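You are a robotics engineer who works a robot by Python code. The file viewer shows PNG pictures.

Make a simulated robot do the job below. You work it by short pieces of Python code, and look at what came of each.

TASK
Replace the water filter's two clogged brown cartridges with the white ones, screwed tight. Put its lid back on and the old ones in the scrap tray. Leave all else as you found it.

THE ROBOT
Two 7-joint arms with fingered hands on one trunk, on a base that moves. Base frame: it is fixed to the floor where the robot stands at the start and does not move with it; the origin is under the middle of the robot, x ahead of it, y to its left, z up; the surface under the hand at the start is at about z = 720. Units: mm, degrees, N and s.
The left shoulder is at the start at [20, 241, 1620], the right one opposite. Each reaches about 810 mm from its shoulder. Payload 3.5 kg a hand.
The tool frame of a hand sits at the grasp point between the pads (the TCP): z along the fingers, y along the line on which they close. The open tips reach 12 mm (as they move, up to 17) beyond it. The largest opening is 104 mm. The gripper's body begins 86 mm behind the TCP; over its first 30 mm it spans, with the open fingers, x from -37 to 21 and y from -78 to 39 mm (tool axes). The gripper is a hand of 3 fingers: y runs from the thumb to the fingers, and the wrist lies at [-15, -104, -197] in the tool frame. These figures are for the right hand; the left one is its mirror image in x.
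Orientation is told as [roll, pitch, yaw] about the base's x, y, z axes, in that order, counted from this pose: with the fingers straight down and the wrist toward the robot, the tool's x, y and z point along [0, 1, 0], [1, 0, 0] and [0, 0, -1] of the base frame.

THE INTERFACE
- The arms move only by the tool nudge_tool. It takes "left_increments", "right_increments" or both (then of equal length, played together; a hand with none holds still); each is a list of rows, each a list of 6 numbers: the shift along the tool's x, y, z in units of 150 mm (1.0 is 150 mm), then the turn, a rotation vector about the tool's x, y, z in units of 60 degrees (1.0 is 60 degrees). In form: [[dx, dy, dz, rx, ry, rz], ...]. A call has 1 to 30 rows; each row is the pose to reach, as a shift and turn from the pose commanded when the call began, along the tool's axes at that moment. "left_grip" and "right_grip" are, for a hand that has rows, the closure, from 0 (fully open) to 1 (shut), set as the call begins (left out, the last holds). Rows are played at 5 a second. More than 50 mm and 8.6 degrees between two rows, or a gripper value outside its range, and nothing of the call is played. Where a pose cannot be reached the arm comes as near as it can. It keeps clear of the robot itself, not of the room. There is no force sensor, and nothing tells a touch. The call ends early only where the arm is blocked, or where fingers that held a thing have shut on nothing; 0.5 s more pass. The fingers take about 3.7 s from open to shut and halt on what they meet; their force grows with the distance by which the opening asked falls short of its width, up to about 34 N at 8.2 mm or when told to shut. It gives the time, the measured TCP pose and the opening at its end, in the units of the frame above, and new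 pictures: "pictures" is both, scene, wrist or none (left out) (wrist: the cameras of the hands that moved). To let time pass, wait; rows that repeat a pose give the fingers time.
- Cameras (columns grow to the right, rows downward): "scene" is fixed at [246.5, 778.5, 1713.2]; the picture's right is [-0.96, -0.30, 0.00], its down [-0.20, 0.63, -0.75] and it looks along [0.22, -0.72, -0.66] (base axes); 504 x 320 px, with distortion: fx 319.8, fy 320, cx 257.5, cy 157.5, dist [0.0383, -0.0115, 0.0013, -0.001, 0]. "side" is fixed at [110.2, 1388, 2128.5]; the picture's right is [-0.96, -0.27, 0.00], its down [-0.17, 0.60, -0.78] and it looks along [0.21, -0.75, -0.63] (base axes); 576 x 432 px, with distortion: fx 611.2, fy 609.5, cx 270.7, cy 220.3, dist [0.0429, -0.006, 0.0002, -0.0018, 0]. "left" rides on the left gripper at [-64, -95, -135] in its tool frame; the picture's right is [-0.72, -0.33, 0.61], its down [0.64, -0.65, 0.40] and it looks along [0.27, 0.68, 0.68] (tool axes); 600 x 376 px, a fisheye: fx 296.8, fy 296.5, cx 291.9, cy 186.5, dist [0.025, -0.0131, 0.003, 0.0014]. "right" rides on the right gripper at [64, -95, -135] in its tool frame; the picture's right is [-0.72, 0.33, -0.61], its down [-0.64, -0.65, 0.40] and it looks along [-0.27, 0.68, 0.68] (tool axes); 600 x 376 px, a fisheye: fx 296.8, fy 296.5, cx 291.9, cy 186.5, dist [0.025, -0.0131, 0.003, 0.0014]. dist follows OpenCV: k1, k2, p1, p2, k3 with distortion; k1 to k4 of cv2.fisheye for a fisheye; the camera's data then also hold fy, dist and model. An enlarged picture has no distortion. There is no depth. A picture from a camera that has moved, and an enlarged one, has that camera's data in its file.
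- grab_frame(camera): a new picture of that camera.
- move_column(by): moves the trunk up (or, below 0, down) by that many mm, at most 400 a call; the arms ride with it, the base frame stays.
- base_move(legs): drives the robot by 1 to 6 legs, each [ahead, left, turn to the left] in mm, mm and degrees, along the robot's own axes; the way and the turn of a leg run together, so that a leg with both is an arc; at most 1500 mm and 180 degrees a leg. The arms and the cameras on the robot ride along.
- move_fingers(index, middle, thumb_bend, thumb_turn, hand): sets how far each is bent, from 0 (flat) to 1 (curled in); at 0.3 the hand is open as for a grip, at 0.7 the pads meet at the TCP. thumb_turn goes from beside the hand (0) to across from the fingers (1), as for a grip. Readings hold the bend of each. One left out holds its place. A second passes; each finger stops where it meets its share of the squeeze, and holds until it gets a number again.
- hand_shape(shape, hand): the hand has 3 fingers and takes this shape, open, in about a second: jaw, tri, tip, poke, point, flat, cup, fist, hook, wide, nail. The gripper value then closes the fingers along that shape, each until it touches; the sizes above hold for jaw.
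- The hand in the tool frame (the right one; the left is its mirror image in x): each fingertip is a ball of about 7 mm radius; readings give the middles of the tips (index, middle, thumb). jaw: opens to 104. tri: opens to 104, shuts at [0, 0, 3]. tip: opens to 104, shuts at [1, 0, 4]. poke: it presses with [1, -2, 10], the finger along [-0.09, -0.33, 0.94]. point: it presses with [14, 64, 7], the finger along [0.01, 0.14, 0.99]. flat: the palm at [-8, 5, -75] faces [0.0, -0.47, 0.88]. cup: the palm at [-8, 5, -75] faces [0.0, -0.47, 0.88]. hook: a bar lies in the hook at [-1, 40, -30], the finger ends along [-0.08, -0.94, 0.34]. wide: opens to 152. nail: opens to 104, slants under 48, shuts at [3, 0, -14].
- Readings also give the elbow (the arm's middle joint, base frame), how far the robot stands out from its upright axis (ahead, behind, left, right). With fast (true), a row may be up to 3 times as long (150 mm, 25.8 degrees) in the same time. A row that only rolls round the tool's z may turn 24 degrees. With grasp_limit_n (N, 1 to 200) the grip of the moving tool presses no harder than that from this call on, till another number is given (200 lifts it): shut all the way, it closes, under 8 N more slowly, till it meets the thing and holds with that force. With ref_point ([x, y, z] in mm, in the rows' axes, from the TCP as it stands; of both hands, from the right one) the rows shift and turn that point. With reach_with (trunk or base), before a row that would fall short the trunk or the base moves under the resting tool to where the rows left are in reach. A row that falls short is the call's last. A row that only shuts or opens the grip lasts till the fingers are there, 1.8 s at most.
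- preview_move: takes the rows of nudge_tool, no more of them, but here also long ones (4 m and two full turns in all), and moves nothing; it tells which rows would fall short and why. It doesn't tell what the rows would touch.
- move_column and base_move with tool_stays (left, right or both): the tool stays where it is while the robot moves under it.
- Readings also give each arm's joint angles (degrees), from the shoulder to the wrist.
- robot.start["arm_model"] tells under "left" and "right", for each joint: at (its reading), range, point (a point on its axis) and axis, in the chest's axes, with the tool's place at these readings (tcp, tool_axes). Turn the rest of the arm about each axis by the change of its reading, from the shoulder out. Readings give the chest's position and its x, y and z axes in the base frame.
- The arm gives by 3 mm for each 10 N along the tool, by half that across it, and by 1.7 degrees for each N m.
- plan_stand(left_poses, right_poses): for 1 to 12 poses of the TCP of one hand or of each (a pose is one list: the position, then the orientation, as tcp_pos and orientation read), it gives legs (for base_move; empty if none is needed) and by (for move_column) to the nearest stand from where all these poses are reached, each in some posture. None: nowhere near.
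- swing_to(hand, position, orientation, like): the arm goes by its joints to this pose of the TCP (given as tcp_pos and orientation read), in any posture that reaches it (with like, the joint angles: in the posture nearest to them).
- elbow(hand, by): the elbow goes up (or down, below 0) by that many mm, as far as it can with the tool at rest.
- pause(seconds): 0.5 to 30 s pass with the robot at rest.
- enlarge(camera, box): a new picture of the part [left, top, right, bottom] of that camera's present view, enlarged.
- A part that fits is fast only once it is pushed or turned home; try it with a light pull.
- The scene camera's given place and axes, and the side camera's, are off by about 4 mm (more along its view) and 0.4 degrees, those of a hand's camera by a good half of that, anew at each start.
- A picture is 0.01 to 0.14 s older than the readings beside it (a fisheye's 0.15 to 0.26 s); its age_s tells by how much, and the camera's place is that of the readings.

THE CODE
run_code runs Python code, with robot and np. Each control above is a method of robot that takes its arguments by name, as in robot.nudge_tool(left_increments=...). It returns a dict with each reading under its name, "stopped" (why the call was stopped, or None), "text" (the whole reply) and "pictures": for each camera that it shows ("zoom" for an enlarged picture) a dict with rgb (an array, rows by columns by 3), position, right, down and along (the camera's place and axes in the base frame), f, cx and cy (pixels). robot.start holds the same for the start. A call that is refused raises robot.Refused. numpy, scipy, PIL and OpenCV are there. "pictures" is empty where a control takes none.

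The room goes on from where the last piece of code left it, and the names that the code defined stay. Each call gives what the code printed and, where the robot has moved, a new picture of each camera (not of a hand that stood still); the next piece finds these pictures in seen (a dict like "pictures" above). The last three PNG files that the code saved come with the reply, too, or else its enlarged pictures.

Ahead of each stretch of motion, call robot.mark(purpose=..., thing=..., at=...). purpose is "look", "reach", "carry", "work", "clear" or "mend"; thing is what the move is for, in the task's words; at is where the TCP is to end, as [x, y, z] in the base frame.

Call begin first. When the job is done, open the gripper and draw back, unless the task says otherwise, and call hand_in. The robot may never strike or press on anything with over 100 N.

Request:
begin()

```text
The code runs in /workdir/runs/start0.
time_s: 0.0
left_tcp_pos: [540.5, -48.0, 1346.6]
left_orientation: [0.0, 0.1, 0.0]
left_opening: 103.8
left_shape: jaw
left_bend: [0.3, 0.3, 0.3, 0.97]
left_fingertips: [[-6.2, 57.5, 2.6], [10.1, 58.6, 4.0], [0.6, -59.6, 2.2]]
left_joint angles: [71.5, 0.6, -78.0, 71.8, -145.8, 81.2, -110.3]
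left_elbow: [307.2, 216.3, 1531.4]
right_tcp_pos: [312.8, -473.3, 1172.3]
right_orientation: [0.0, 0.0, 0.0]
right_opening: 103.7
right_shape: jaw
right_bend: [0.3, 0.3, 0.3, 0.97]
right_fingertips: [[6.6, 57.8, 2.3], [-11.0, 59.3, 3.7], [-0.2, -58.7, 1.6]]
right_joint angles: [-30.9, 85.0, -18.4, 105.0, 12.3, -17.2, 73.5]
right_elbow: [27.6, -540.6, 1576.1]
trunk travel left (down, up): [-714.0, 40.0]
robot x, y, heading: [0.5, 1.3, 0.1]
stands out: [616.0, 240.0, 297.0, 601.0]
chest position: [0.3, -0.4, 1620.9]
chest axes: [[1.0, 0.0, -0.0004], [0.0, 1.0, 0.0], [0.0004, 0.0, 1.0]]
at 0 s; pictures: scene, right, left, side
```

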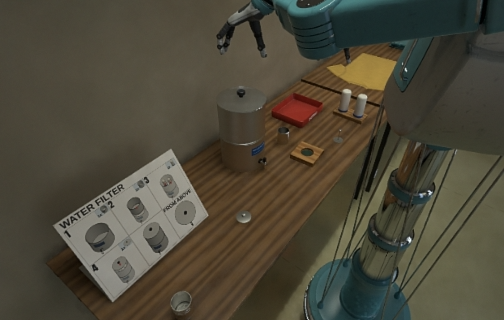

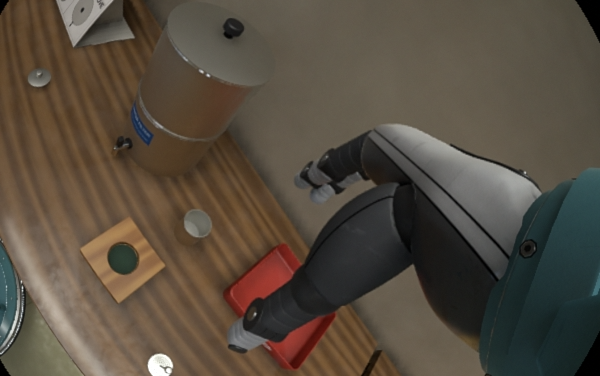

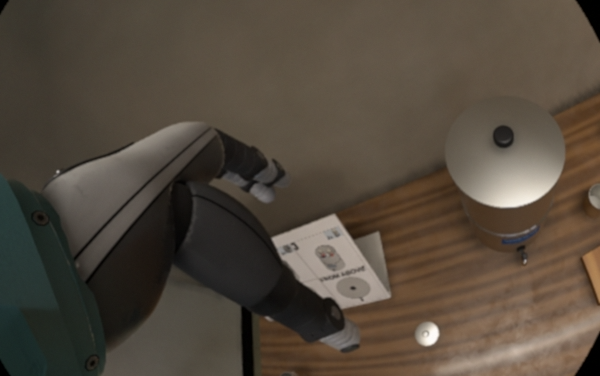

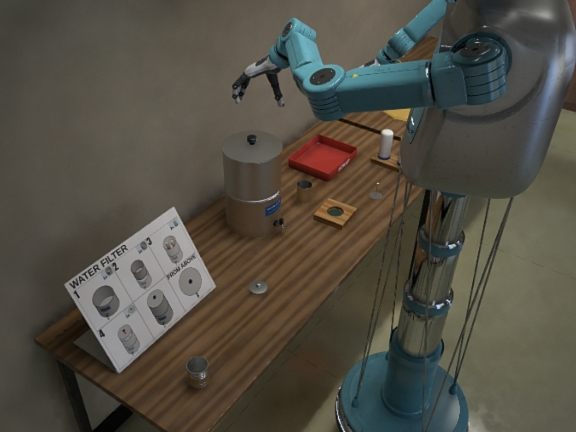

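```python
from PIL import Image
import json
def save(p,name):
    Image.fromarray(np.asarray(p['rgb']).astype(np.uint8)).save(name)
def zoom(cam,box,name=None):
    r=robot.enlarge(camera=cam,box=box)
    p=r['pictures']['zoom']
    if name: save(p,name)
    return p
z1=zoom('side',[55,195,225,380],'z1.png')
z2=zoom('scene',[45,140,220,310],'z2.png')
z3=zoom('scene',[200,70,380,190],'z3.png')
print({k:(v if k!='rgb' else v.shape) for k,v in z1.items()})
print(robot.start.keys())
print(robot.start['arm_model'])
```

```text
{'position': array([ 110.2, 1388. , 2128.5]), 'right': array([-0.9628, -0.2701,  0.    ]), 'down': array([-0.1695,  0.6044, -0.7785]), 'along': array([ 0.2102, -0.7495, -0.6277]), 'f': 1438.5, 'cx': 593.4, 'cy': 59.6, 'age_s': 0.025, 'rgb': (435, 576, 3)}
dict_keys(['stopped', 'text', 'time_s', 'left_tcp_pos', 'left_orientation', 'left_opening', 'left_shape', 'left_bend', 'left_fingertips', 'left_joint angles', 'left_elbow', 'right_tcp_pos', 'right_orientation', 'right_opening', 'right_shape', 'right_bend', 'right_fingertips', 'right_joint angles', 'right_elbow', 'trunk travel left (down, up)', 'robot x, y, heading', 'stands out', 'chest position', 'chest axes', 'pictures', 'arm_model'])
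{'left': {'at': [71.52, 0.57, -78.04, 71.84, -145.81, 81.21, -110.32], 'range': [[-66.0, 170.0], [-23.0, 147.0], [-147.0, 147.0], [2.0, 144.0], [-164.0, 164.0], [-115.0, 115.0], [-172.0, 172.0]], 'point': [[20.0, 173.5, 0.0], [20.0, 240.5, 0.0], [105.8, 241.4, -28.7], [308.2, 215.4, -90.0], [366.1, 141.9, -92.8], [435.5, -33.4, -76.7], [468.7, -33.4, -120.6]], 'axis': [[0.0, -1.0, 0.0], [0.3169, 0.0, 0.9484], [-0.9484, -0.01, 0.3169], [-0.3081, -0.2072, -0.9285], [-0.3669, 0.9264, -0.085], [0.7481, 0.3481, 0.5649], [-0.6024, -0.0004, 0.7982]], 'slides': [False, False, False, False, False, False, False], 'tcp': [540.1, -48.5, -273.9], 'tool_axes': [[-0.001, 1.0, -0.0002], [1.0, 0.001, 0.0008], [0.0008, -0.0002, -1.0]]}, 'right': {'at': [-30.92, 85.05, -18.36, 104.95, 12.35, -17.17, 73.45], 'range': [[-66.0, 170.0], [-23.0, 147.0], [-147.0, 147.0], [2.0, 144.0], [-164.0, 164.0], [-115.0, 115.0], [-172.0, 172.0]], 'point': [[20.0, -173.5, 0.0], [20.0, -240.5, 0.0], [16.0, -330.7, -6.7], [25.4, -540.2, -44.1], [86.2, -542.4, -115.2], [207.8, -488.8, -250.0], [240.9, -488.8, -293.9]], 'axis': [[0.0, -1.0, 0.0], [-0.8579, 0.0, 0.5138], [-0.0444, -0.9963, -0.0741], [0.7561, -0.0819, 0.6493], [0.6423, 0.2834, -0.7122], [0.7655, -0.2844, 0.5772], [0.6022, 0.0004, -0.7984]], 'slides': [False, False, False, False, False, False, False], 'tcp': [312.3, -473.6, -447.2], 'tool_axes': [[-0.0006, 1.0, 0.0001], [1.0, 0.0006, 0.0004], [0.0004, 0.0001, -1.0]]}}
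at 0 s; pictures: z1.png, z2.png, z3.png
```

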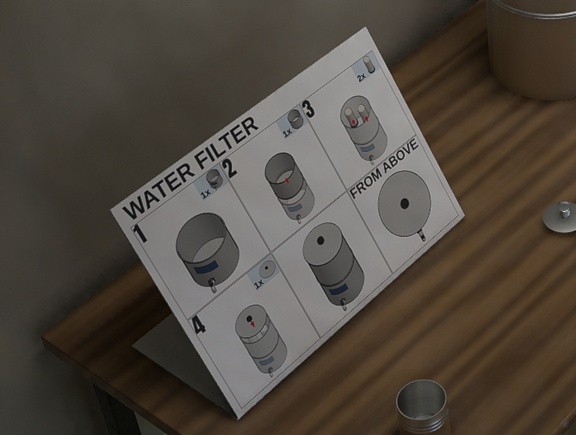

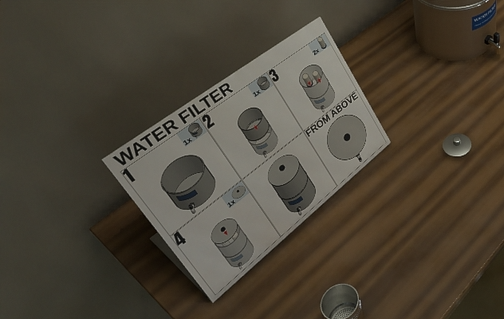

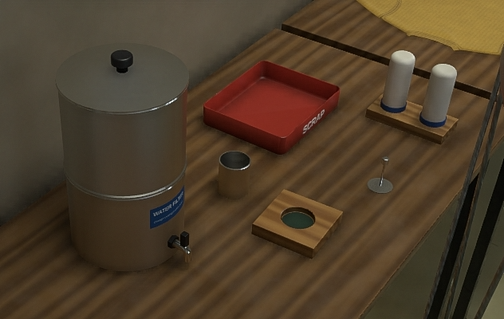

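```python
z1=zoom('side',[140,205,210,275],'z1.png')
z2=zoom('scene',[320,80,380,130],'z2.png')
z3=zoom('side',[205,120,325,245],'z3.png')
```

```text
at 0 s; pictures: z1.png, z2.png, z3.png
```

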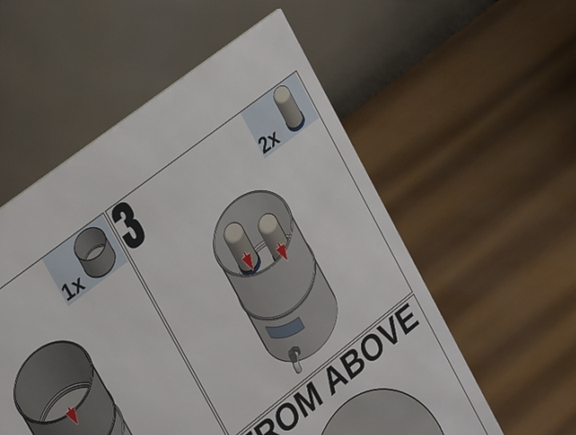

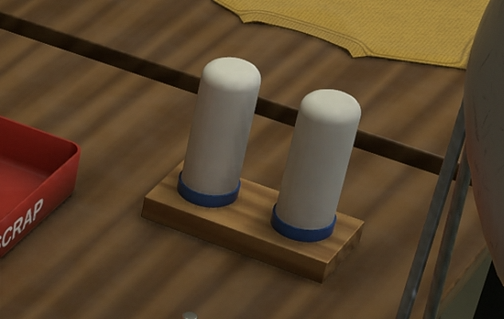

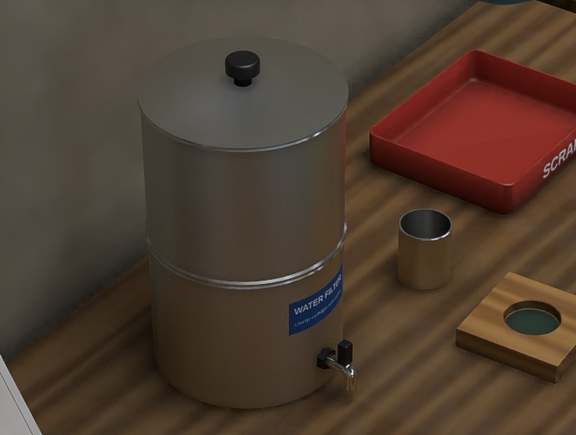

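```python
import cv2
from scipy.spatial.transform import Rotation as Rot
from scipy.optimize import least_squares
np.set_printoptions(precision=2,suppress=True,linewidth=160)
S=robot.start['pictures']
for k in S: print(k,{a:(b if a!='rgb' else b.shape) for a,b in S[k].items()})
def ray(p,uv):
    fx=p['f'];fy=p.get('fy',fx)
    K=np.array([[fx,0,p['cx']],[0,fy,p['cy']],[0,0,1.]])
    pt=np.array([[uv]],float)
    if 'dist' in p and p['dist'] is not None:
        d=np.array(p['dist'],float)
        if len(d)==4: n=cv2.fisheye.undistortPoints(pt,K,d)[0,0]
        else: n=cv2.undistortPoints(pt,K,d)[0,0]
    else: n=[(uv[0]-p['cx'])/fx,(uv[1]-p['cy'])/fy]
    v=np.array(p['right'])*n[0]+np.array(p['down'])*n[1]+np.array(p['along'])
    return np.array(p['position'],float),v/np.linalg.norm(v)
def proj(p,X):
    X=np.atleast_2d(np.array(X,float))-np.array(p['position'])
    c=np.stack([X@np.array(p['right']),X@np.array(p['down']),X@np.array(p['along'])],1)
    fx=p['f'];fy=p.get('fy',fx)
    K=np.array([[fx,0,p['cx']],[0,fy,p['cy']],[0,0,1.]])
    if 'dist' in p and p['dist'] is not None:
        d=np.array(p['dist'],float)
        if len(d)==4: return cv2.fisheye.projectPoints(c[None],np.zeros(3),np.zeros(3),K,d)[0][0]
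        return cv2.projectPoints(c,np.zeros(3),np.zeros(3),K,d)[0][:,0]
    return np.stack([fx*c[:,0]/c[:,2]+p['cx'],fy*c[:,1]/c[:,2]+p['cy']],1)
def tri(obs):
    A=np.zeros((3,3));b=np.zeros(3);rs=[]
    for p,uv in obs:
        o,v=ray(p,uv);M=np.eye(3)-np.outer(v,v);A+=M;b+=M@o;rs.append((o,M))
    X=np.linalg.solve(A,b)
    return X,np.array([np.linalg.norm(M@(X-o)) for o,M in rs])
def onz(p,uv,z):
    o,v=ray(p,uv);return o+v*(z-o[2])/v[2]
zs_f=z3; zc_w=z2
zl_f=zoom('left',[430,85,590,275],'z1.png')
zr_f=zoom('right',[100,0,290,190],'z2.png')
zc_f=zoom('scene',[200,80,290,180],'z3.png')
```

```text
scene {'position': array([ 246.5,  778.5, 1713.2]), 'right': array([-0.96, -0.3 ,  0.  ]), 'down': array([-0.2 ,  0.63, -0.75]), 'along': array([ 0.22, -0.72, -0.66]), 'f': 319.8, 'cx': 257.5, 'cy': 157.5, 'fy': 320.0, 'dist': array([ 0.04, -0.01,  0.  , -0.  ,  0.  ]), 'model': 'radial', 'age_s': 0.041, 'rgb': (320, 504, 3)}
right {'position': array([ 218.5, -409.8, 1309. ]), 'right': array([ 0.33, -0.72,  0.61]), 'down': array([-0.65, -0.64, -0.41]), 'along': array([ 0.69, -0.27, -0.68]), 'f': 296.8, 'cx': 291.9, 'cy': 186.5, 'fy': 296.5, 'dist': array([ 0.03, -0.01,  0.  ,  0.  ]), 'model': 'fisheye', 'age_s': 0.186, 'rgb': (376, 600, 3)}
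left {'position': array([ 446.5, -113.1, 1481.1]), 'right': array([-0.33, -0.72, -0.61]), 'down': array([-0.65,  0.64, -0.4 ]), 'along': array([ 0.68,  0.27, -0.68]), 'f': 296.8, 'cx': 291.9, 'cy': 186.5, 'fy': 296.5, 'dist': array([ 0.03, -0.01,  0.  ,  0.  ]), 'model': 'fisheye', 'age_s': 0.217, 'rgb': (376, 600, 3)}
side {'position': array([ 110.2, 1388. , 2128.5]), 'right': array([-0.96, -0.27,  0.  ]), 'down': array([-0.17,  0.6 , -0.78]), 'along': array([ 0.21, -0.75, -0.63]), 'f': 611.2, 'cx': 270.7, 'cy': 220.3, 'fy': 609.5, 'dist': array([ 0.04, -0.01,  0.  , -0.  ,  0.  ]), 'model': 'radial', 'age_s': 0.025, 'rgb': (432, 576, 3)}
at 0 s; pictures: z1.png, z2.png, z3.png
```

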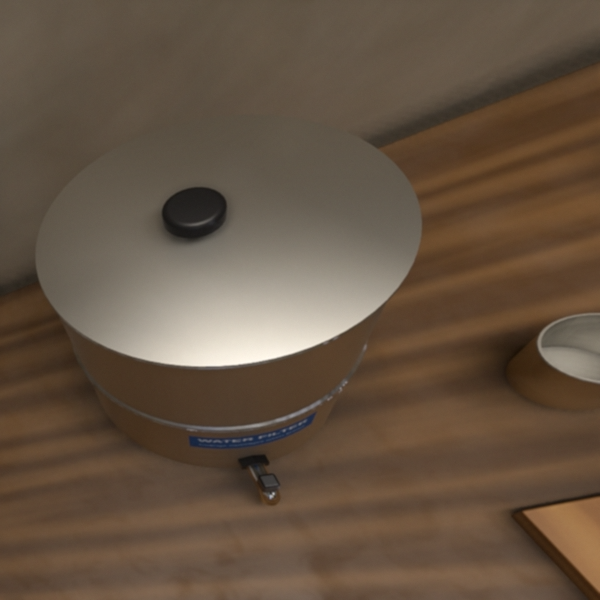

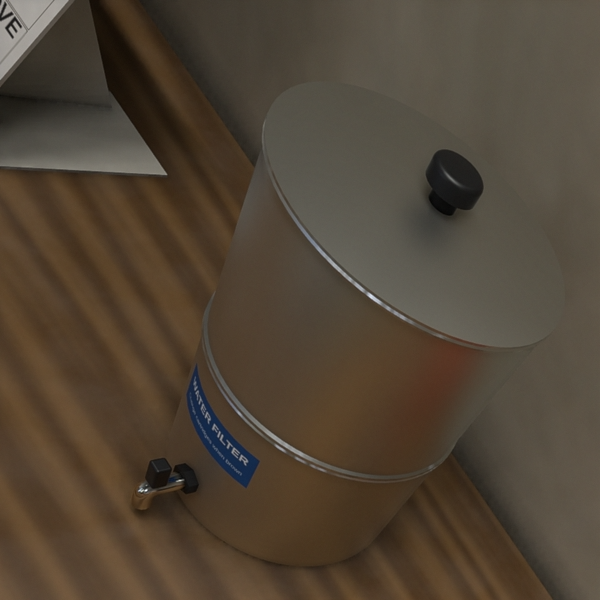

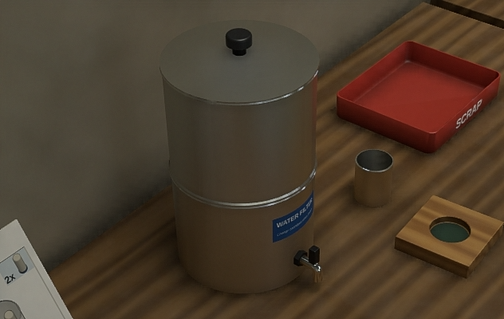

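```python
print('knob top',tri([(zl_f,(195,207)),(zr_f,(458,172)),(zc_f,(238.5,34.5)),(zs_f,(242.3,60))]))
print('knob top hands',tri([(zl_f,(195,207)),(zr_f,(458,172))]))
print('tap top',tri([(zl_f,(269,481)),(zr_f,(159,465)),(zc_f,(314,248)),(zs_f,(345,343))]))
def fitcircle(obs,x0):
    def res(x):
        r=[]
        for p,pts in obs:
            for uv in pts:
                P=onz(p,uv,x[2]); r.append(np.hypot(P[0]-x[0],P[1]-x[1])-x[3])
        return r
    s=least_squares(res,x0);return s.x,np.array(s.fun)
print(fitcircle([(zl_f,[(37,252),(422,218),(200,367),(100,346),(330,338),(390,296),(100,157),(380,151)]),
 (zr_f,[(263,135),(320,82),(510,347),(375,295),(310,237),(566,295)]),
 (zc_f,[(160,62),(319,62),(243,102),(200,97),(290,92)]),
 (zs_f,[(137,95),(349,90),(243,149),(190,142),(310,135)])],[560,-200,1040,100]))
print('mid',fitcircle([(zl_f,[(90,380),(210,429),(300,412),(345,383)]),
 (zr_f,[(205,340),(250,420),(320,466),(380,478),(430,468)]),
 (zc_f,[(180,190),(243,206),(290,196)]),
 (zs_f,[(160,262),(245,285),(310,271)])],[560,-200,880,100]))
print('bottom',fitcircle([(zl_f,[(120,430),(200,465),(300,448)]),
 (zr_f,[(200,527),(250,557),(310,567),(360,552)]),
 (zc_f,[(190,277),(243,293),(280,285)]),
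 (zs_f,[(170,384),(245,408),(300,398)])],[560,-200,720,100]))
for p in [zl_f,zr_f]: print({a:(b if a!='rgb' else b.shape) for a,b in p.items()})
zs_w=zoom('side',[280,110,410,235],'z1.png')
zr_t=zoom('right',[70,190,350,376],'z2.png')
zc_t=zoom('scene',[262,80,382,170],'z3.png')
```

```text
knob top (array([ 647.31, -291.06, 1066.89]), array([2.9 , 4.26, 2.96, 2.35]))
knob top hands (array([ 643.84, -291.82, 1073.08]), array([0.74, 0.74]))
tap top (array([ 528.62, -241.54,  779.77]), array([2.57, 1.49, 2.35, 0.75]))
(array([ 647.46, -290.29, 1033.71,  103.96]), array([-3.93,  2.18, -0.24, -0.6 ,  0.34,  1.3 , -0.79,  1.94, -2.87,  1.24, -2.75, -5.42, -3.84,  5.66, -2.34, -1.97,  3.07,  1.69,  2.43, -2.67,  0.18,
        3.15,  1.73,  2.52]))
mid (array([ 649.95, -289.77,  870.86,  103.27]), array([-2.23, -0.13,  1.61,  3.87, -3.02, -3.04, -1.87, -1.87,  0.49,  3.2 ,  0.98,  3.26, -0.92, -1.61,  1.28]))
bottom (array([ 690.37, -282.93,  580.46,   89.83]), array([-10.37,  11.75,  46.93, -11.82, -21.6 ,  -8.91,  19.84,  -4.26, -47.68,  11.89,  13.6 , -28.48,  29.08]))
{'position': array([ 446.5, -113.1, 1481.1]), 'right': array([-0.33, -0.72, -0.61]), 'down': array([-0.65,  0.64, -0.4 ]), 'along': array([ 0.68,  0.27, -0.68]), 'f': 534.0, 'cx': -266.9, 'cy': 320.8, 'age_s': 0.217, 'rgb': (600, 600, 3)}
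{'position': array([ 218.5, -409.8, 1309. ]), 'right': array([ 0.33, -0.72,  0.61]), 'down': array([-0.65, -0.64, -0.41]), 'along': array([ 0.69, -0.27, -0.68]), 'f': 683.1, 'cx': 604.1, 'cy': 589.0, 'age_s': 0.186, 'rgb': (600, 600, 3)}
at 0 s; pictures: z1.png, z2.png, z3.png
```

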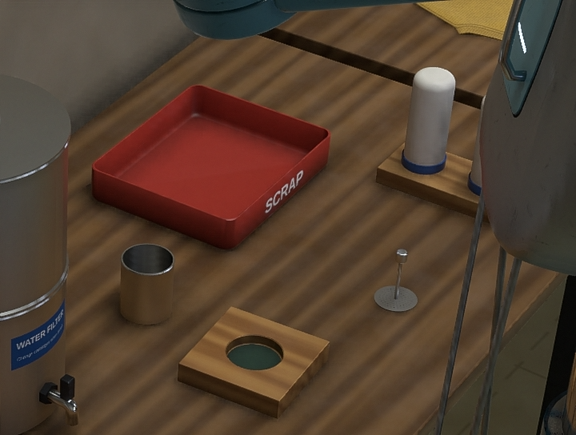

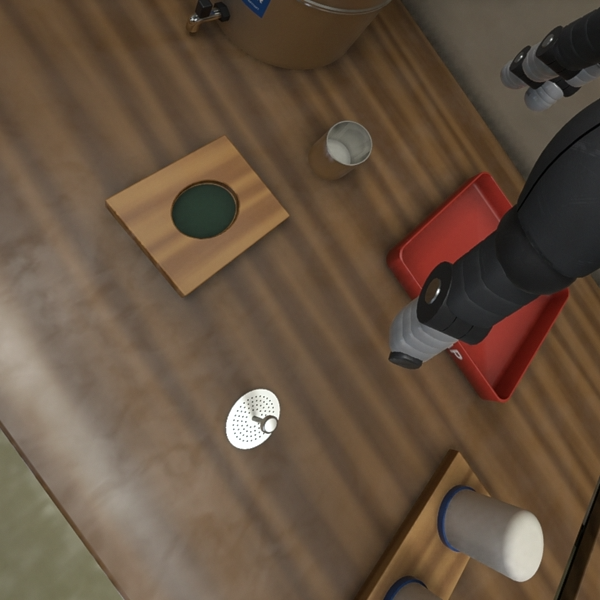

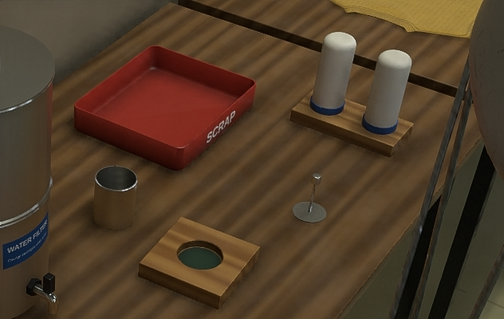

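```python
for p,c in [(zl_f,'left'),(zr_f,'right'),(zc_f,'scene'),(zs_f,'side'),(zs_w,'side'),(zr_t,'right'),(zc_t,'scene'),(zc_w,'scene')]: p['cam']=c
for k in S: S[k]['cam']=k
def zoom(cam,box,name=None):
    r=robot.enlarge(camera=cam,box=[int(b) for b in box])
    p=dict(r['pictures']['zoom']);p['cam']=cam
    if name: save(p,name)
    return p
zl_c=zoom('left',[280,195,460,375],'z1.png')
zr_c=zoom('right',[15,0,145,110],'z2.png')
zs_c=zoom('side',[150,200,285,305],'z3.png')
```

```text
at 0 s; pictures: z1.png, z2.png, z3.png
```

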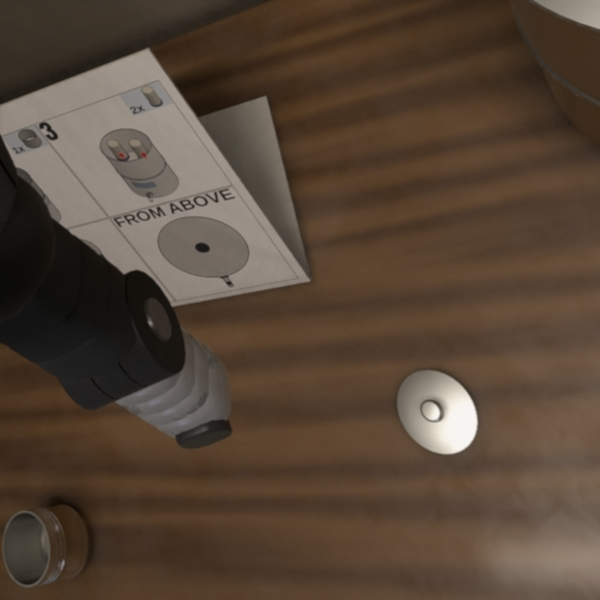

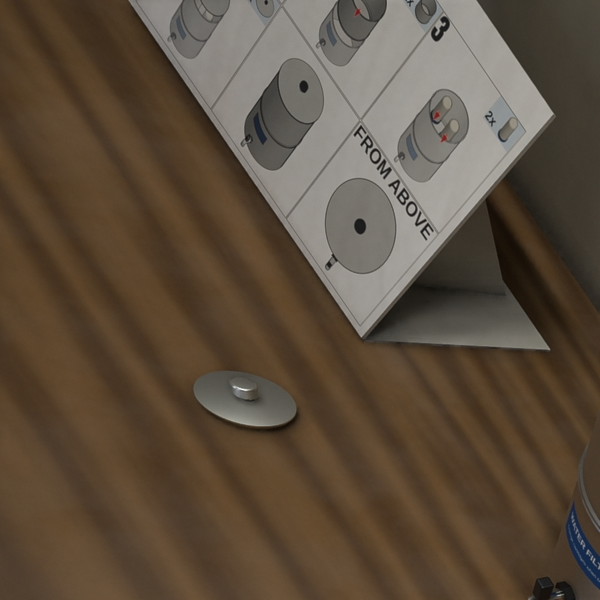

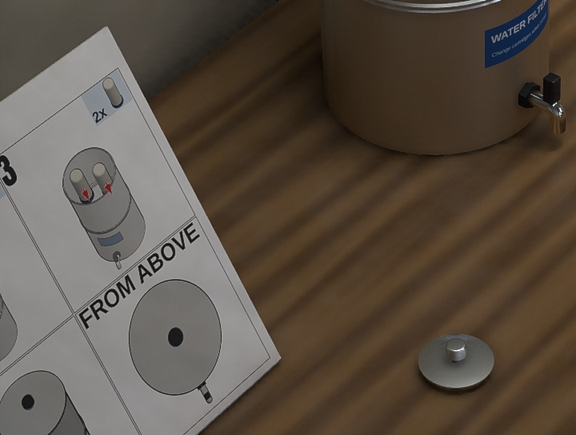

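```python
zc_c=zoom('scene',[150,140,270,230],'z1.png')
zr_w=zoom('right',[190,276,330,376],'z2.png')
zl_b=zoom('left',[500,170,600,320],'z3.png')
```

```text
at 0 s; pictures: z1.png, z2.png, z3.png
```

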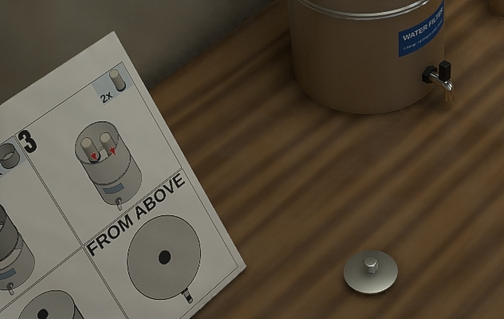

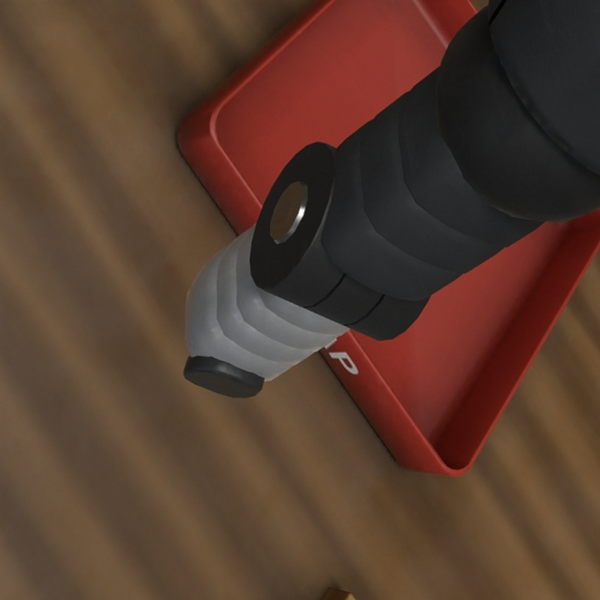

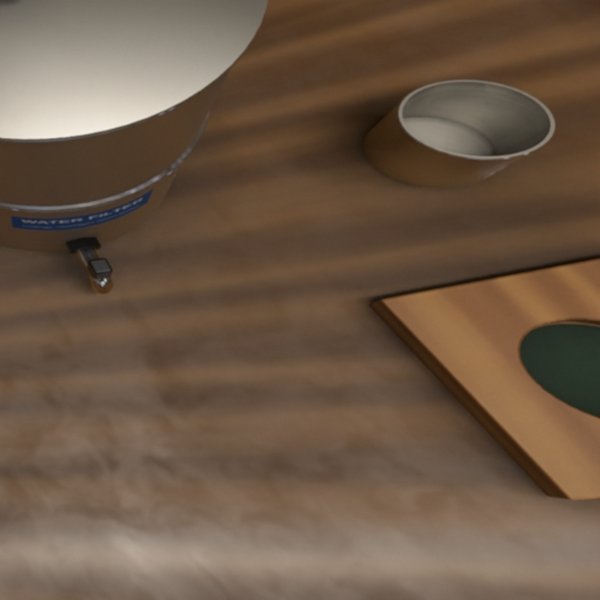

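```python
OBS={
'knob':[(zl_f,(195,207)),(zr_f,(458,172)),(zc_f,(238.5,34.5)),(zs_f,(242.3,60))],
'tap':[(zl_f,(269,481)),(zr_f,(159,465)),(zc_f,(314,248)),(zs_f,(345,343)),(zl_b,(100,265.5)),(zs_c,(552,77)),(zc_c,(445,64))],
'b_back':[(zs_w,(234,307)),(zc_t,(184,217)),(zr_t,(290,214))],
'b_right':[(zs_w,(330,343)),(zc_t,(260,248)),(zr_t,(184,294))],
'b_front':[(zs_w,(279,401)),(zc_t,(220,295)),(zr_t,(106,201)),(zl_b,(571,500))],
'b_left':[(zs_w,(178,363)),(zc_t,(139,263)),(zr_t,(225,136)),(zl_b,(381,299))],
'ptop':[(zs_w,(402,252)),(zc_t,(317,177)),(zr_t,(271,425))],
'pbase':[(zs_w,(395.5,298)),(zc_t,(310,211)),(zr_t,(253,419))],
'cup':[(zs_w,(147.5,258)),(zc_t,(116,178)),(zr_t,(349,143)),(zl_b,(476,119.5))],
'card_tr':[(zl_c,(149,48)),(zr_c,(554,115)),(zs_c,(107,26.5)),(zc_c,(114,31.5))],
'card_br':[(zl_c,(310,280)),(zr_c,(362,338)),(zs_c,(281,358)),(zc_c,(246,267))],
'card_dot':[(zl_c,(202.5,247.5)),(zr_c,(360,226)),(zs_c,(176,337)),(zc_c,(165,257.5))],
'card_bb':[(zl_c,(266,96)),(zr_c,(550,350))],
'slid':[(zl_c,(430.5,411)),(zr_c,(244,383)),(zs_c,(456,344)),(zc_c,(371,261))],
}
CAMS=['left','right','scene','side']
COR={c:np.zeros(6) for c in CAMS}
def cc(p,cor=None):
    cor=COR[p['cam']] if cor is None else cor
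    R=np.stack([p['right'],p['down'],p['along']],1)
    R2=R@Rot.from_rotvec(np.radians(cor[3:])).as_matrix()
    q=dict(p);q['position']=np.array(p['position'])+R@cor[:3];q['right'],q['down'],q['along']=R2.T
    return q
def bundle(OBS):
    names=list(OBS)
    x0=np.concatenate([np.zeros(24)]+[tri(OBS[n])[0] for n in names])
    sig={'left':[2.3,2.3,2.3,.23,.23,.23],'right':[2.3,2.3,2.3,.23,.23,.23],'scene':[4,4,7,.4,.4,.4],'side':[4,4,7,.4,.4,.4]}
    def res(x):
        r=[]
        for i,c in enumerate(CAMS): r+=list(x[6*i:6*i+6]/np.array(sig[c]))
        for j,n in enumerate(names):
            X=x[24+3*j:27+3*j]
            for p,uv in OBS[n]:
                i=CAMS.index(p['cam'])
                r+=list((proj(cc(p,x[6*i:6*i+6]),X)[0]-uv)/1.0)
        return r
    s=least_squares(res,x0)
    for i,c in enumerate(CAMS): COR[c]=s.x[6*i:6*i+6];print(c,COR[c])
    P={n:s.x[24+3*j:27+3*j] for j,n in enumerate(names)}
    print('rms',np.sqrt(np.mean(s.fun[24:]**2)),np.abs(s.fun[24:]).max())
    return P
P=bundle(OBS)
for n in P: print(n,P[n])
def T(obs): return tri([(cc(p),uv) for p,uv in obs])
def FC(obs,x0): return fitcircle([(cc(p),uv) for p,uv in obs],x0)
print(FC([(zl_f,[(37,252),(422,218),(200,367),(100,346),(330,338),(390,296),(100,157),(380,151)]),
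 (zr_f,[(263,135),(320,82),(510,347),(375,295),(310,237),(566,295)]),
 (zc_f,[(160,62),(319,62),(243,102),(200,97),(290,92)]),
 (zs_f,[(137,95),(349,90),(243,149),(190,142),(310,135)])],[640,-290,1040,100]))
print('mid',FC([(zl_f,[(90,380),(210,429),(300,412),(345,383)]),
 (zr_f,[(205,340),(250,420),(320,466),(380,478),(430,468)]),
 (zc_f,[(180,190),(243,206),(290,196)]),
 (zs_f,[(160,262),(245,285),(310,271)])],[640,-290,880,100]))
print('tray',T([(zs_w,(93,167)),(zc_t,(75,104)),(zr_t,(485,173))]),T([(zs_w,(197,86)),(zc_t,(157,46)),(zr_t,(569,292))]),T([(zs_w,(330,131)),(zc_t,(255,82)),(zr_t,(501,400))]),T([(zs_w,(232,220)),(zc_t,(181,148)),(zr_t,(399,254))]),sep='\n')
print('wA',T([(zs_w,(434,76)),(zc_t,(340,39)),(zr_t,(526,547))]))
```

```text
left [ 0.66 -0.44  0.62  0.    0.06 -0.06]
right [-0.43 -0.36 -0.33  0.03 -0.09  0.04]
scene [ 0.06  0.27 -3.01  0.39  0.19  0.07]
side [ 1.01 -1.37 -0.58  0.16  0.05  0.12]
rms 0.527752960382121 2.16769186006249
knob [ 642.97 -291.45 1074.17]
tap [ 525.43 -242.43  789.38]
b_back [ 398.16 -470.58  742.11]
b_right [ 285.83 -436.17  740.01]
b_front [ 319.56 -323.67  740.75]
b_left [ 434.23 -357.95  739.83]
ptop [ 230.06 -567.69  779.19]
pbase [ 229.63 -566.45  718.29]
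cup [ 494.56 -471.35  787.32]
card_tr [800.77  23.24 983.51]
card_br [660.56  75.4  723.15]
card_dot [719.52 134.15 786.38]
card_bb [840.93   9.49 720.4 ]
slid [526.56  42.51 742.94]
(array([ 643.17, -291.46, 1040.14,  102.17]), array([-0.61, -0.69,  0.63,  1.84, -0.75, -0.75,  0.56, -0.9 , -0.09, -0.63, -0.37, -0.09,  1.25,  2.18, -1.05, -0.57, -1.12, -1.95, -0.63, -0.07,  0.66,
        1.44,  0.84,  0.85]))
mid (array([ 645.74, -291.36,  879.81,  102.73]), array([-0.18, -0.43, -0.58,  0.65, -0.61,  0.37,  0.8 , -0.73, -0.67,  1.37, -1.33,  1.67,  0.28, -1.35,  0.75]))
tray
(array([ 606.88, -671.71,  761.76]), array([0.58, 1.45, 0.97]))
(array([ 526.94, -887.78,  761.47]), array([1.4 , 2.71, 2.83]))
(array([ 350.35, -818.67,  763.98]), array([1.35, 1.32, 0.23]))
(array([ 427.97, -607.37,  760.34]), array([0.85, 0.77, 0.09]))
wA (array([ 235.42, -824.62,  855.66]), array([0.48, 0.57, 1.01]))
at 0 s; pictures: none, as the robot has not moved
```

```python
zs_w2=zoom('side',[362,122,412,172],'z1.png')
zr_k=zoom('right',[210,8,256,54],'z2.png')
zs_k=zoom('side',[232,122,272,158],'z3.png')
print(zs_w2['f'],zr_k['f'],zs_k['f'],zc_w['f'])
```

```text
5318.4 2238.2 7375.5 2046.0
at 0 s; pictures: z1.png, z2.png, z3.png
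```

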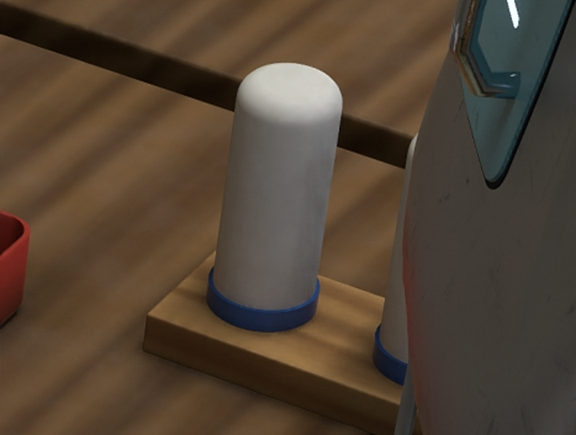

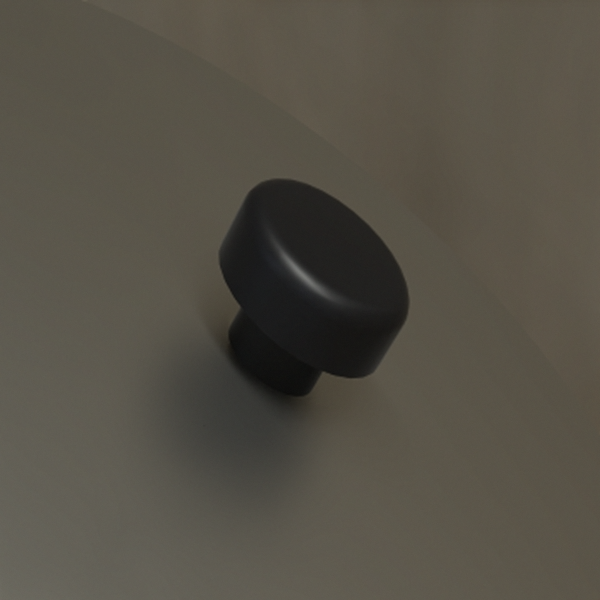

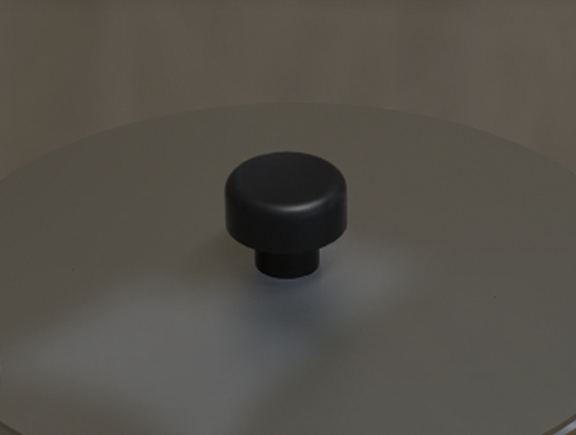

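```python
def circ(c,r,n=90):
    a=np.linspace(0,2*np.pi,n);return np.stack([c[0]+r*np.cos(a),c[1]+r*np.sin(a),np.full(n,c[2])],1)
def overlay(p,curves,name=None,sc=1.5,corr=True):
    im=cv2.resize(np.asarray(p['rgb']).astype(np.uint8),None,fx=sc,fy=sc,interpolation=cv2.INTER_CUBIC)
    q=cc(p) if corr else p
    for C in curves:
        uv=(proj(q,C)+.5)*sc-.5
        cv2.polylines(im,[np.round(uv*16).astype(np.int32)],False,(0,255,0),1,cv2.LINE_AA,4)
    if name: Image.fromarray(im).save(name)
    return im
print('collar bottom A',FC([(zs_w2,[(207,301),(222,322),(262,332),(300,326),(317,310)]),(zc_w,[(177,190),(190,203),(210,207),(230,204),(239,196)]),(zr_t,[(437,520),(443,497),(462,485),(443,542)])],[235,-825,740,27]))
print('block',T([(zs_w2,(147,315)),(zc_w,(144,196)),(zr_t,(458,451))]))
for uv in [(272,222),(283,236),(303,242),(322,240),(333,231)]: print(onz(cc(zc_w),uv,742))
for uv in [(144,196),(325,261),(364,222)]: print('blk',onz(cc(zc_w),uv,742))
A=np.array([235.4,-824.6]);B=np.array([150,-795.])
cur=[]
for c in (A,B): cur+=[circ([*c,742],27),circ([*c,754],27),circ([*c,848],25),circ([*c,860],14)]
a=overlay(zs_w2,cur);b=overlay(zc_w,cur,sc=2);c=overlay(zr_t,cur,sc=2)
Image.fromarray(a).save('z1.png');Image.fromarray(np.hstack([b[:600],c[600:,600:]])).save('z2.png')
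k=P['knob'];cur=[circ(k,14),circ(k-[0,0,3],17),circ(k-[0,0,16],17),circ(k-[0,0,28],9)]
Image.fromarray(np.hstack([overlay(zr_k,cur,sc=1)[100:535],overlay(zs_k,cur,sc=1)])).save('z3.png')
# table edges
for uv in [(37,340),(150,420),(222,420),(330,300),(395,225),(180,222),(300,135)]: print(uv,onz(cc(S['side']),uv,720))
```

```text
collar bottom A (array([ 235.3 , -824.17,  736.3 ,   26.44]), array([-0.81,  0.88,  0.03, -0.05,  0.63,  0.18,  0.66, -0.82, -0.68,  0.68, -0.1 ,  0.45, -0.41, -0.62]))
block (array([ 286.93, -799.21,  736.07]), array([0.68, 0.91, 0.23]))
[ 177.74 -781.75  742.  ]
[ 167.15 -762.68  742.  ]
[ 150.32 -758.43  742.  ]
[ 135.16 -766.25  742.  ]
[ 127.04 -783.01  742.  ]
blk [ 287.49 -790.45  742.  ]
blk [ 130.88 -734.99  742.  ]
blk [ 102.45 -805.02  742.  ]
(37, 340) [1093.38  420.69  720.  ]
(150, 420) [661.57 580.96 720.  ]
(222, 420) [480.72 531.84 720.  ]
(330, 300) [292.84  33.24 720.  ]
(395, 225) [ 138.   -401.17  720.  ]
(180, 222) [ 900.66 -208.21  720.  ]
(300, 135) [ 620.06 -929.74  720.  ]
at 0 s; pictures: z1.png, z2.png, z3.png
```

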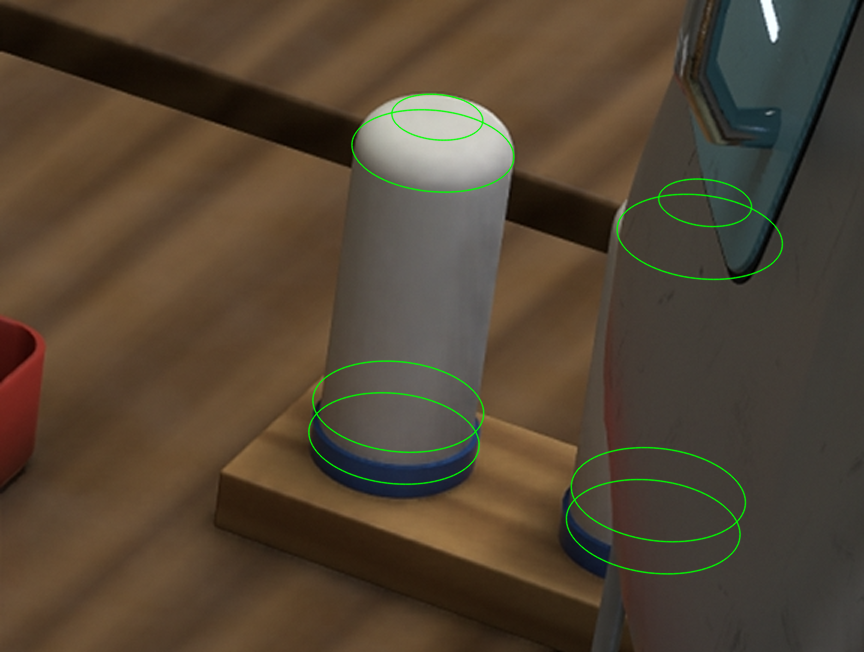

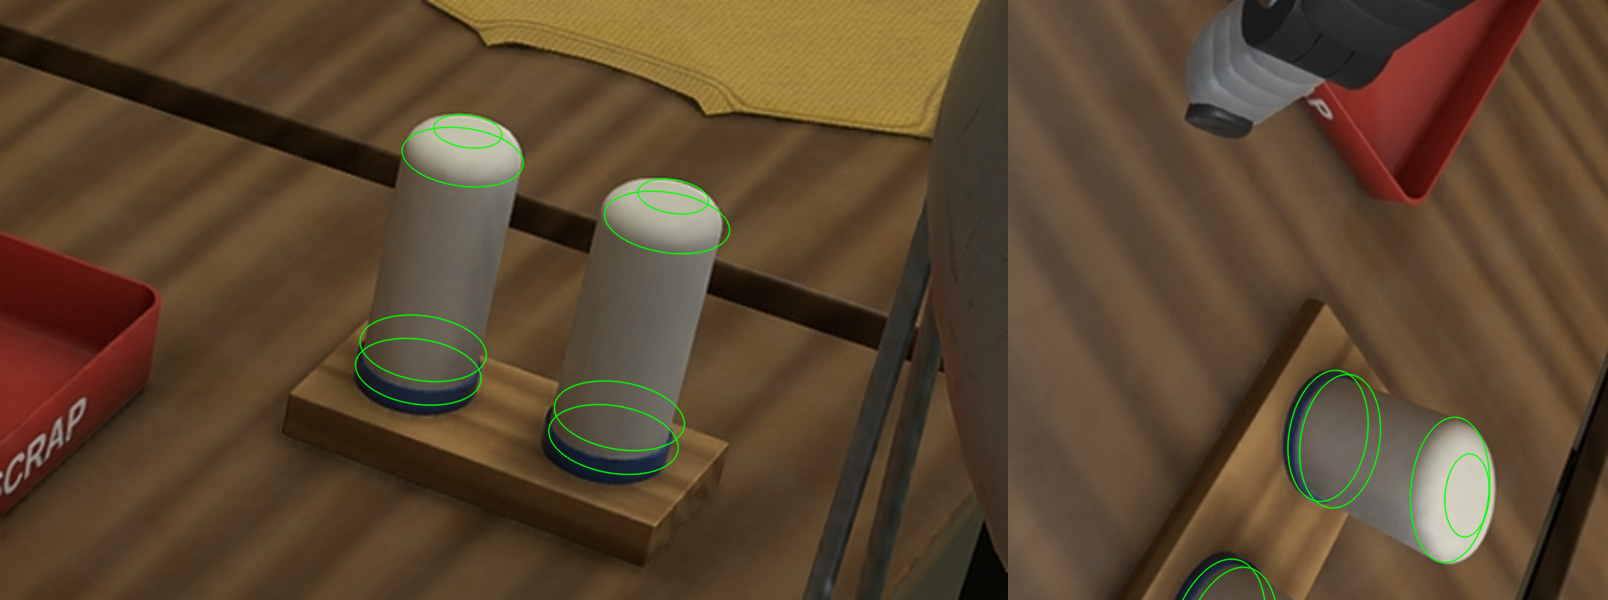

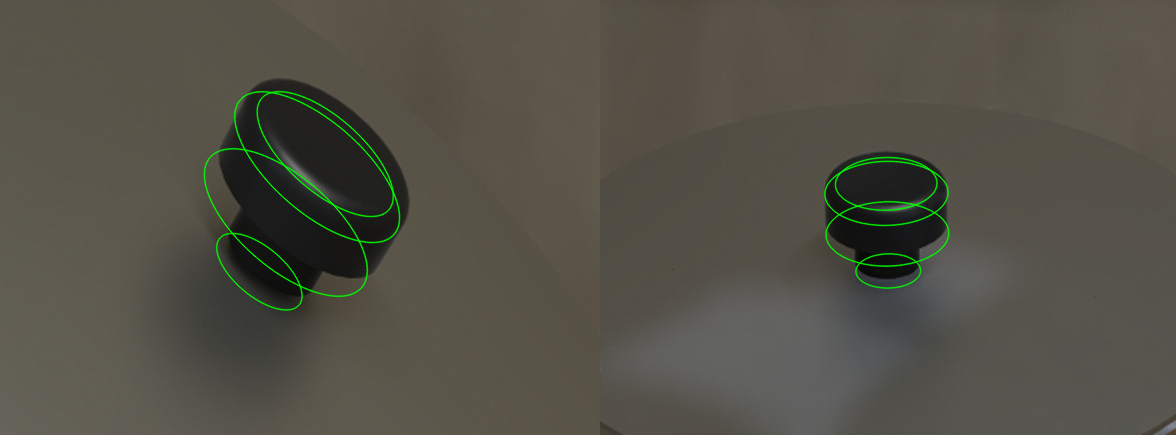

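```python
AM=robot.start['arm_model']
R0=np.array([[0,1,0],[1,0,0],[0,0,-1.]]).T
def Rrpy(o): return Rot.from_euler('xyz',o,degrees=True).as_matrix()@R0
def rpy(R): return Rot.from_matrix(R@R0.T).as_euler('xyz',degrees=True)
def rotm(a,t):
    a=np.array(a)/np.linalg.norm(a);K=np.array([[0,-a[2],a[1]],[a[2],0,-a[0]],[-a[1],a[0],0]]);return np.eye(3)+np.sin(t)*K+(1-np.cos(t))*K@K
def fk(h,q,pts=False):
    m=AM[h];R=np.eye(3);t=np.zeros(3);PP=[];AX=[]
    for i in range(7):
        p=np.array(m['point'][i]);PP.append(R@p+t);AX.append(R@np.array(m['axis'][i]))
        Ri=rotm(m['axis'][i],np.radians(q[i]-m['at'][i]))
        t=t+R@(p-Ri@p);R=R@Ri
    pos=R@np.array(m['tcp'])+t;Rt=R@np.array(m['tool_axes']).T
    return (pos,Rt,np.array(PP),np.array(AX)) if pts else (pos,Rt)
def ik(h,pos,R,q0,it=60,marg=3):
    rg=np.array(AM[h]['range']);q=np.array(q0,float)
    for k in range(it):
        p,Rt,PP,AX=fk(h,q,True)
        e=np.concatenate([(pos-p)/200,Rot.from_matrix(R@Rt.T).as_rotvec()])
        if np.linalg.norm(e)<2e-3: return q,True
        J=np.vstack([np.cross(AX,p-PP).T/200,AX.T])
        free=np.ones(7,bool)
        for _ in range(3):
            Jf=J*free
            dq=Jf.T@np.linalg.solve(Jf@Jf.T+0.003*np.eye(6),e)
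            bad=((q<=rg[:,0]+marg+1e-6)&(dq<0))|((q>=rg[:,1]-marg-1e-6)&(dq>0))
            if not bad.any(): break
            free&=~bad
        dq=np.degrees(dq);dq*=min(1,15/(np.abs(dq).max()+1e-9))
        q=np.clip(q+dq,rg[:,0]+marg,rg[:,1]-marg)
    return q,False
def tochest(st,pos,R):
    Rz=rotm([0,0,1],np.radians(st[2]));return Rz.T@(np.array(pos,float)-[st[0],st[1],st[3]]),Rz.T@R
for h in AM:
    p,R,PP,AX=fk(h,AM[h]['at'],True);print(np.linalg.norm(PP[3]-PP[1]),np.linalg.norm(PP[5]-PP[3]),R.T@(PP[5]-p),R.T@AX[6])
import time
t0=time.time()
def yawrange(h,st,pos,y0=0):
    q,ok=ik(h,*tochest(st,pos,Rrpy([0,0,y0])),[40,70,-10,60,0,0,0],200)
    if not ok: return None
    out=[]
    for s in (-1,1):
        qq=q.copy();y=y0
        while abs(y-y0)<200:
            q2,ok=ik(h,*tochest(st,pos,Rrpy([0,0,y+10*s])),qq)
            if not ok:break
            qq=q2;y+=10*s
        out.append((y,np.round(qq)))
    return out
for st in [(0,0,0,1320),(60,-20,0,1320),(60,-60,0,1280),(80,-60,0,1320),(100,-60,0,1320),(60,-150,0,1320),(60,-150,10,1320)]:
    print(st,yawrange('right',st,[644,-292,985]))
print(time.time()-t0)
zs_b=zoom('side',[330,0,576,432],'z1.png')
zs_h=zoom('side',[220,10,330,120],'z2.png')
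zc_h=zoom('scene',[205,0,295,65],'z3.png')
```

```text
302.9674074880002 279.79210138958535 [  15.17 -104.43 -197.29] [ 0.  -0.6 -0.8]
302.97534553161256 279.8330395074892 [ -15.12 -104.43 -197.24] [-0.   0.6  0.8]
(0, 0, 0, 1320) [(-60, array([ 64.,   4., -29.,  29.,  -8., -78.,  74.])), (30, array([ 60.,  20., -27.,  35.,  54., -61., -38.]))]
(60, -20, 0, 1320) [(-90, array([  60.,   -1.,  -22.,   35.,  -18., -101.,   99.])), (70, array([ 63.,  21., -32.,  29.,  74., -79., -79.]))]
(60, -60, 0, 1280) [(-90, array([  63.,   -5.,  -24.,   37.,  -18., -107.,   99.])), (80, array([ 69.,  17., -33.,  27.,  73., -86., -82.]))]
(80, -60, 0, 1320) [(-100, array([  62.,   -7.,  -18.,   29.,  -22., -106.,  110.])), (80, array([ 60.,  21., -34.,  39.,  76., -83., -79.]))]
(100, -60, 0, 1320) [(-110, array([  60.,  -10.,   -6.,   32.,  -33., -111.,  114.])), (100, array([  68.,   16.,  -40.,   21.,   78.,  -92., -103.]))]
(60, -150, 0, 1320) [(-70, array([ 57., -12., -25.,  39., -23., -98.,  91.])), (80, array([ 65.,   8., -33.,  27.,  69., -78., -77.]))]
(60, -150, 10, 1320) [(-100, array([  63.,   -8.,  -10.,   26.,  -28., -108.,  116.])), (100, array([ 62.,  20., -33.,  33.,  75., -90., -90.]))]
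0.35842275619506836
at 0 s; pictures: z1.png, z2.png, z3.png
```

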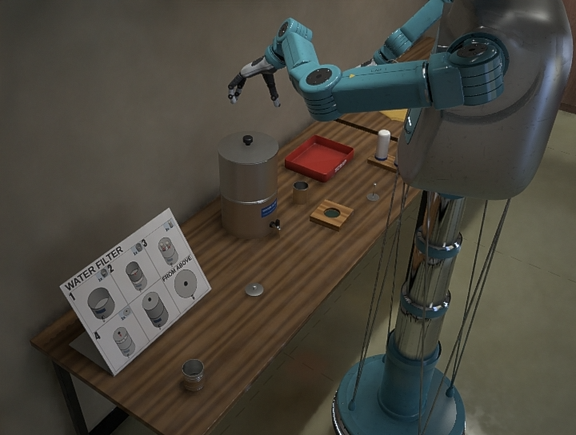

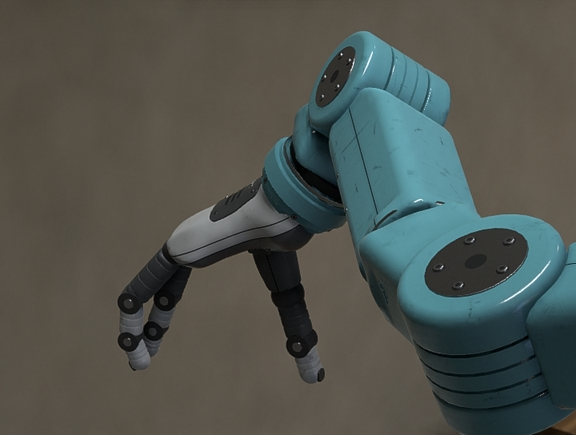

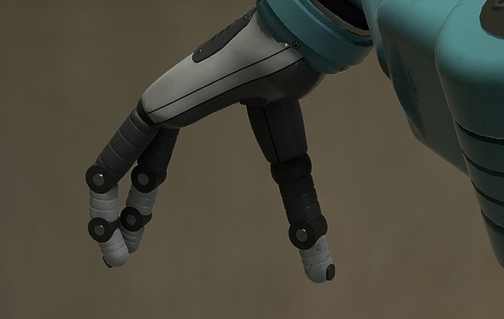

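```python
zs_b=zoom('side',[320,170,540,432],'z1.png')
zc_b=zoom('scene',[290,120,504,320],'z2.png')
def ony(p,uv,y):
    o,v=ray(cc(p),uv);return o+v*(y-o[1])/v[1]
for uv in [(402,175),(440,193),(510,195),(400,150)]:
    print(uv,[ony(S['side'],uv,y) for y in (0,100)])
cur=[circ([0,0,z],r) for z,r in [(720,100),(720,150),(200,240),(1150,130)]]
overlay(S['side'],cur,'z3.png',sc=2);
```

```text
(402, 175) [array([ 134.59,    0.  , 1207.29]), array([ 132.77,  100.  , 1273.79])]
(440, 193) [array([  29.61,   -0.  , 1168.37]), array([  35.36,  100.  , 1237.68])]
(510, 195) [array([-140.66,    0.  , 1194.98]), array([-122.64,  100.  , 1262.37])]
(400, 150) [array([ 149.75,   -0.  , 1282.8 ]), array([ 146.83,  100.  , 1343.86])]
at 0 s; pictures: z1.png, z2.png, z3.png
```

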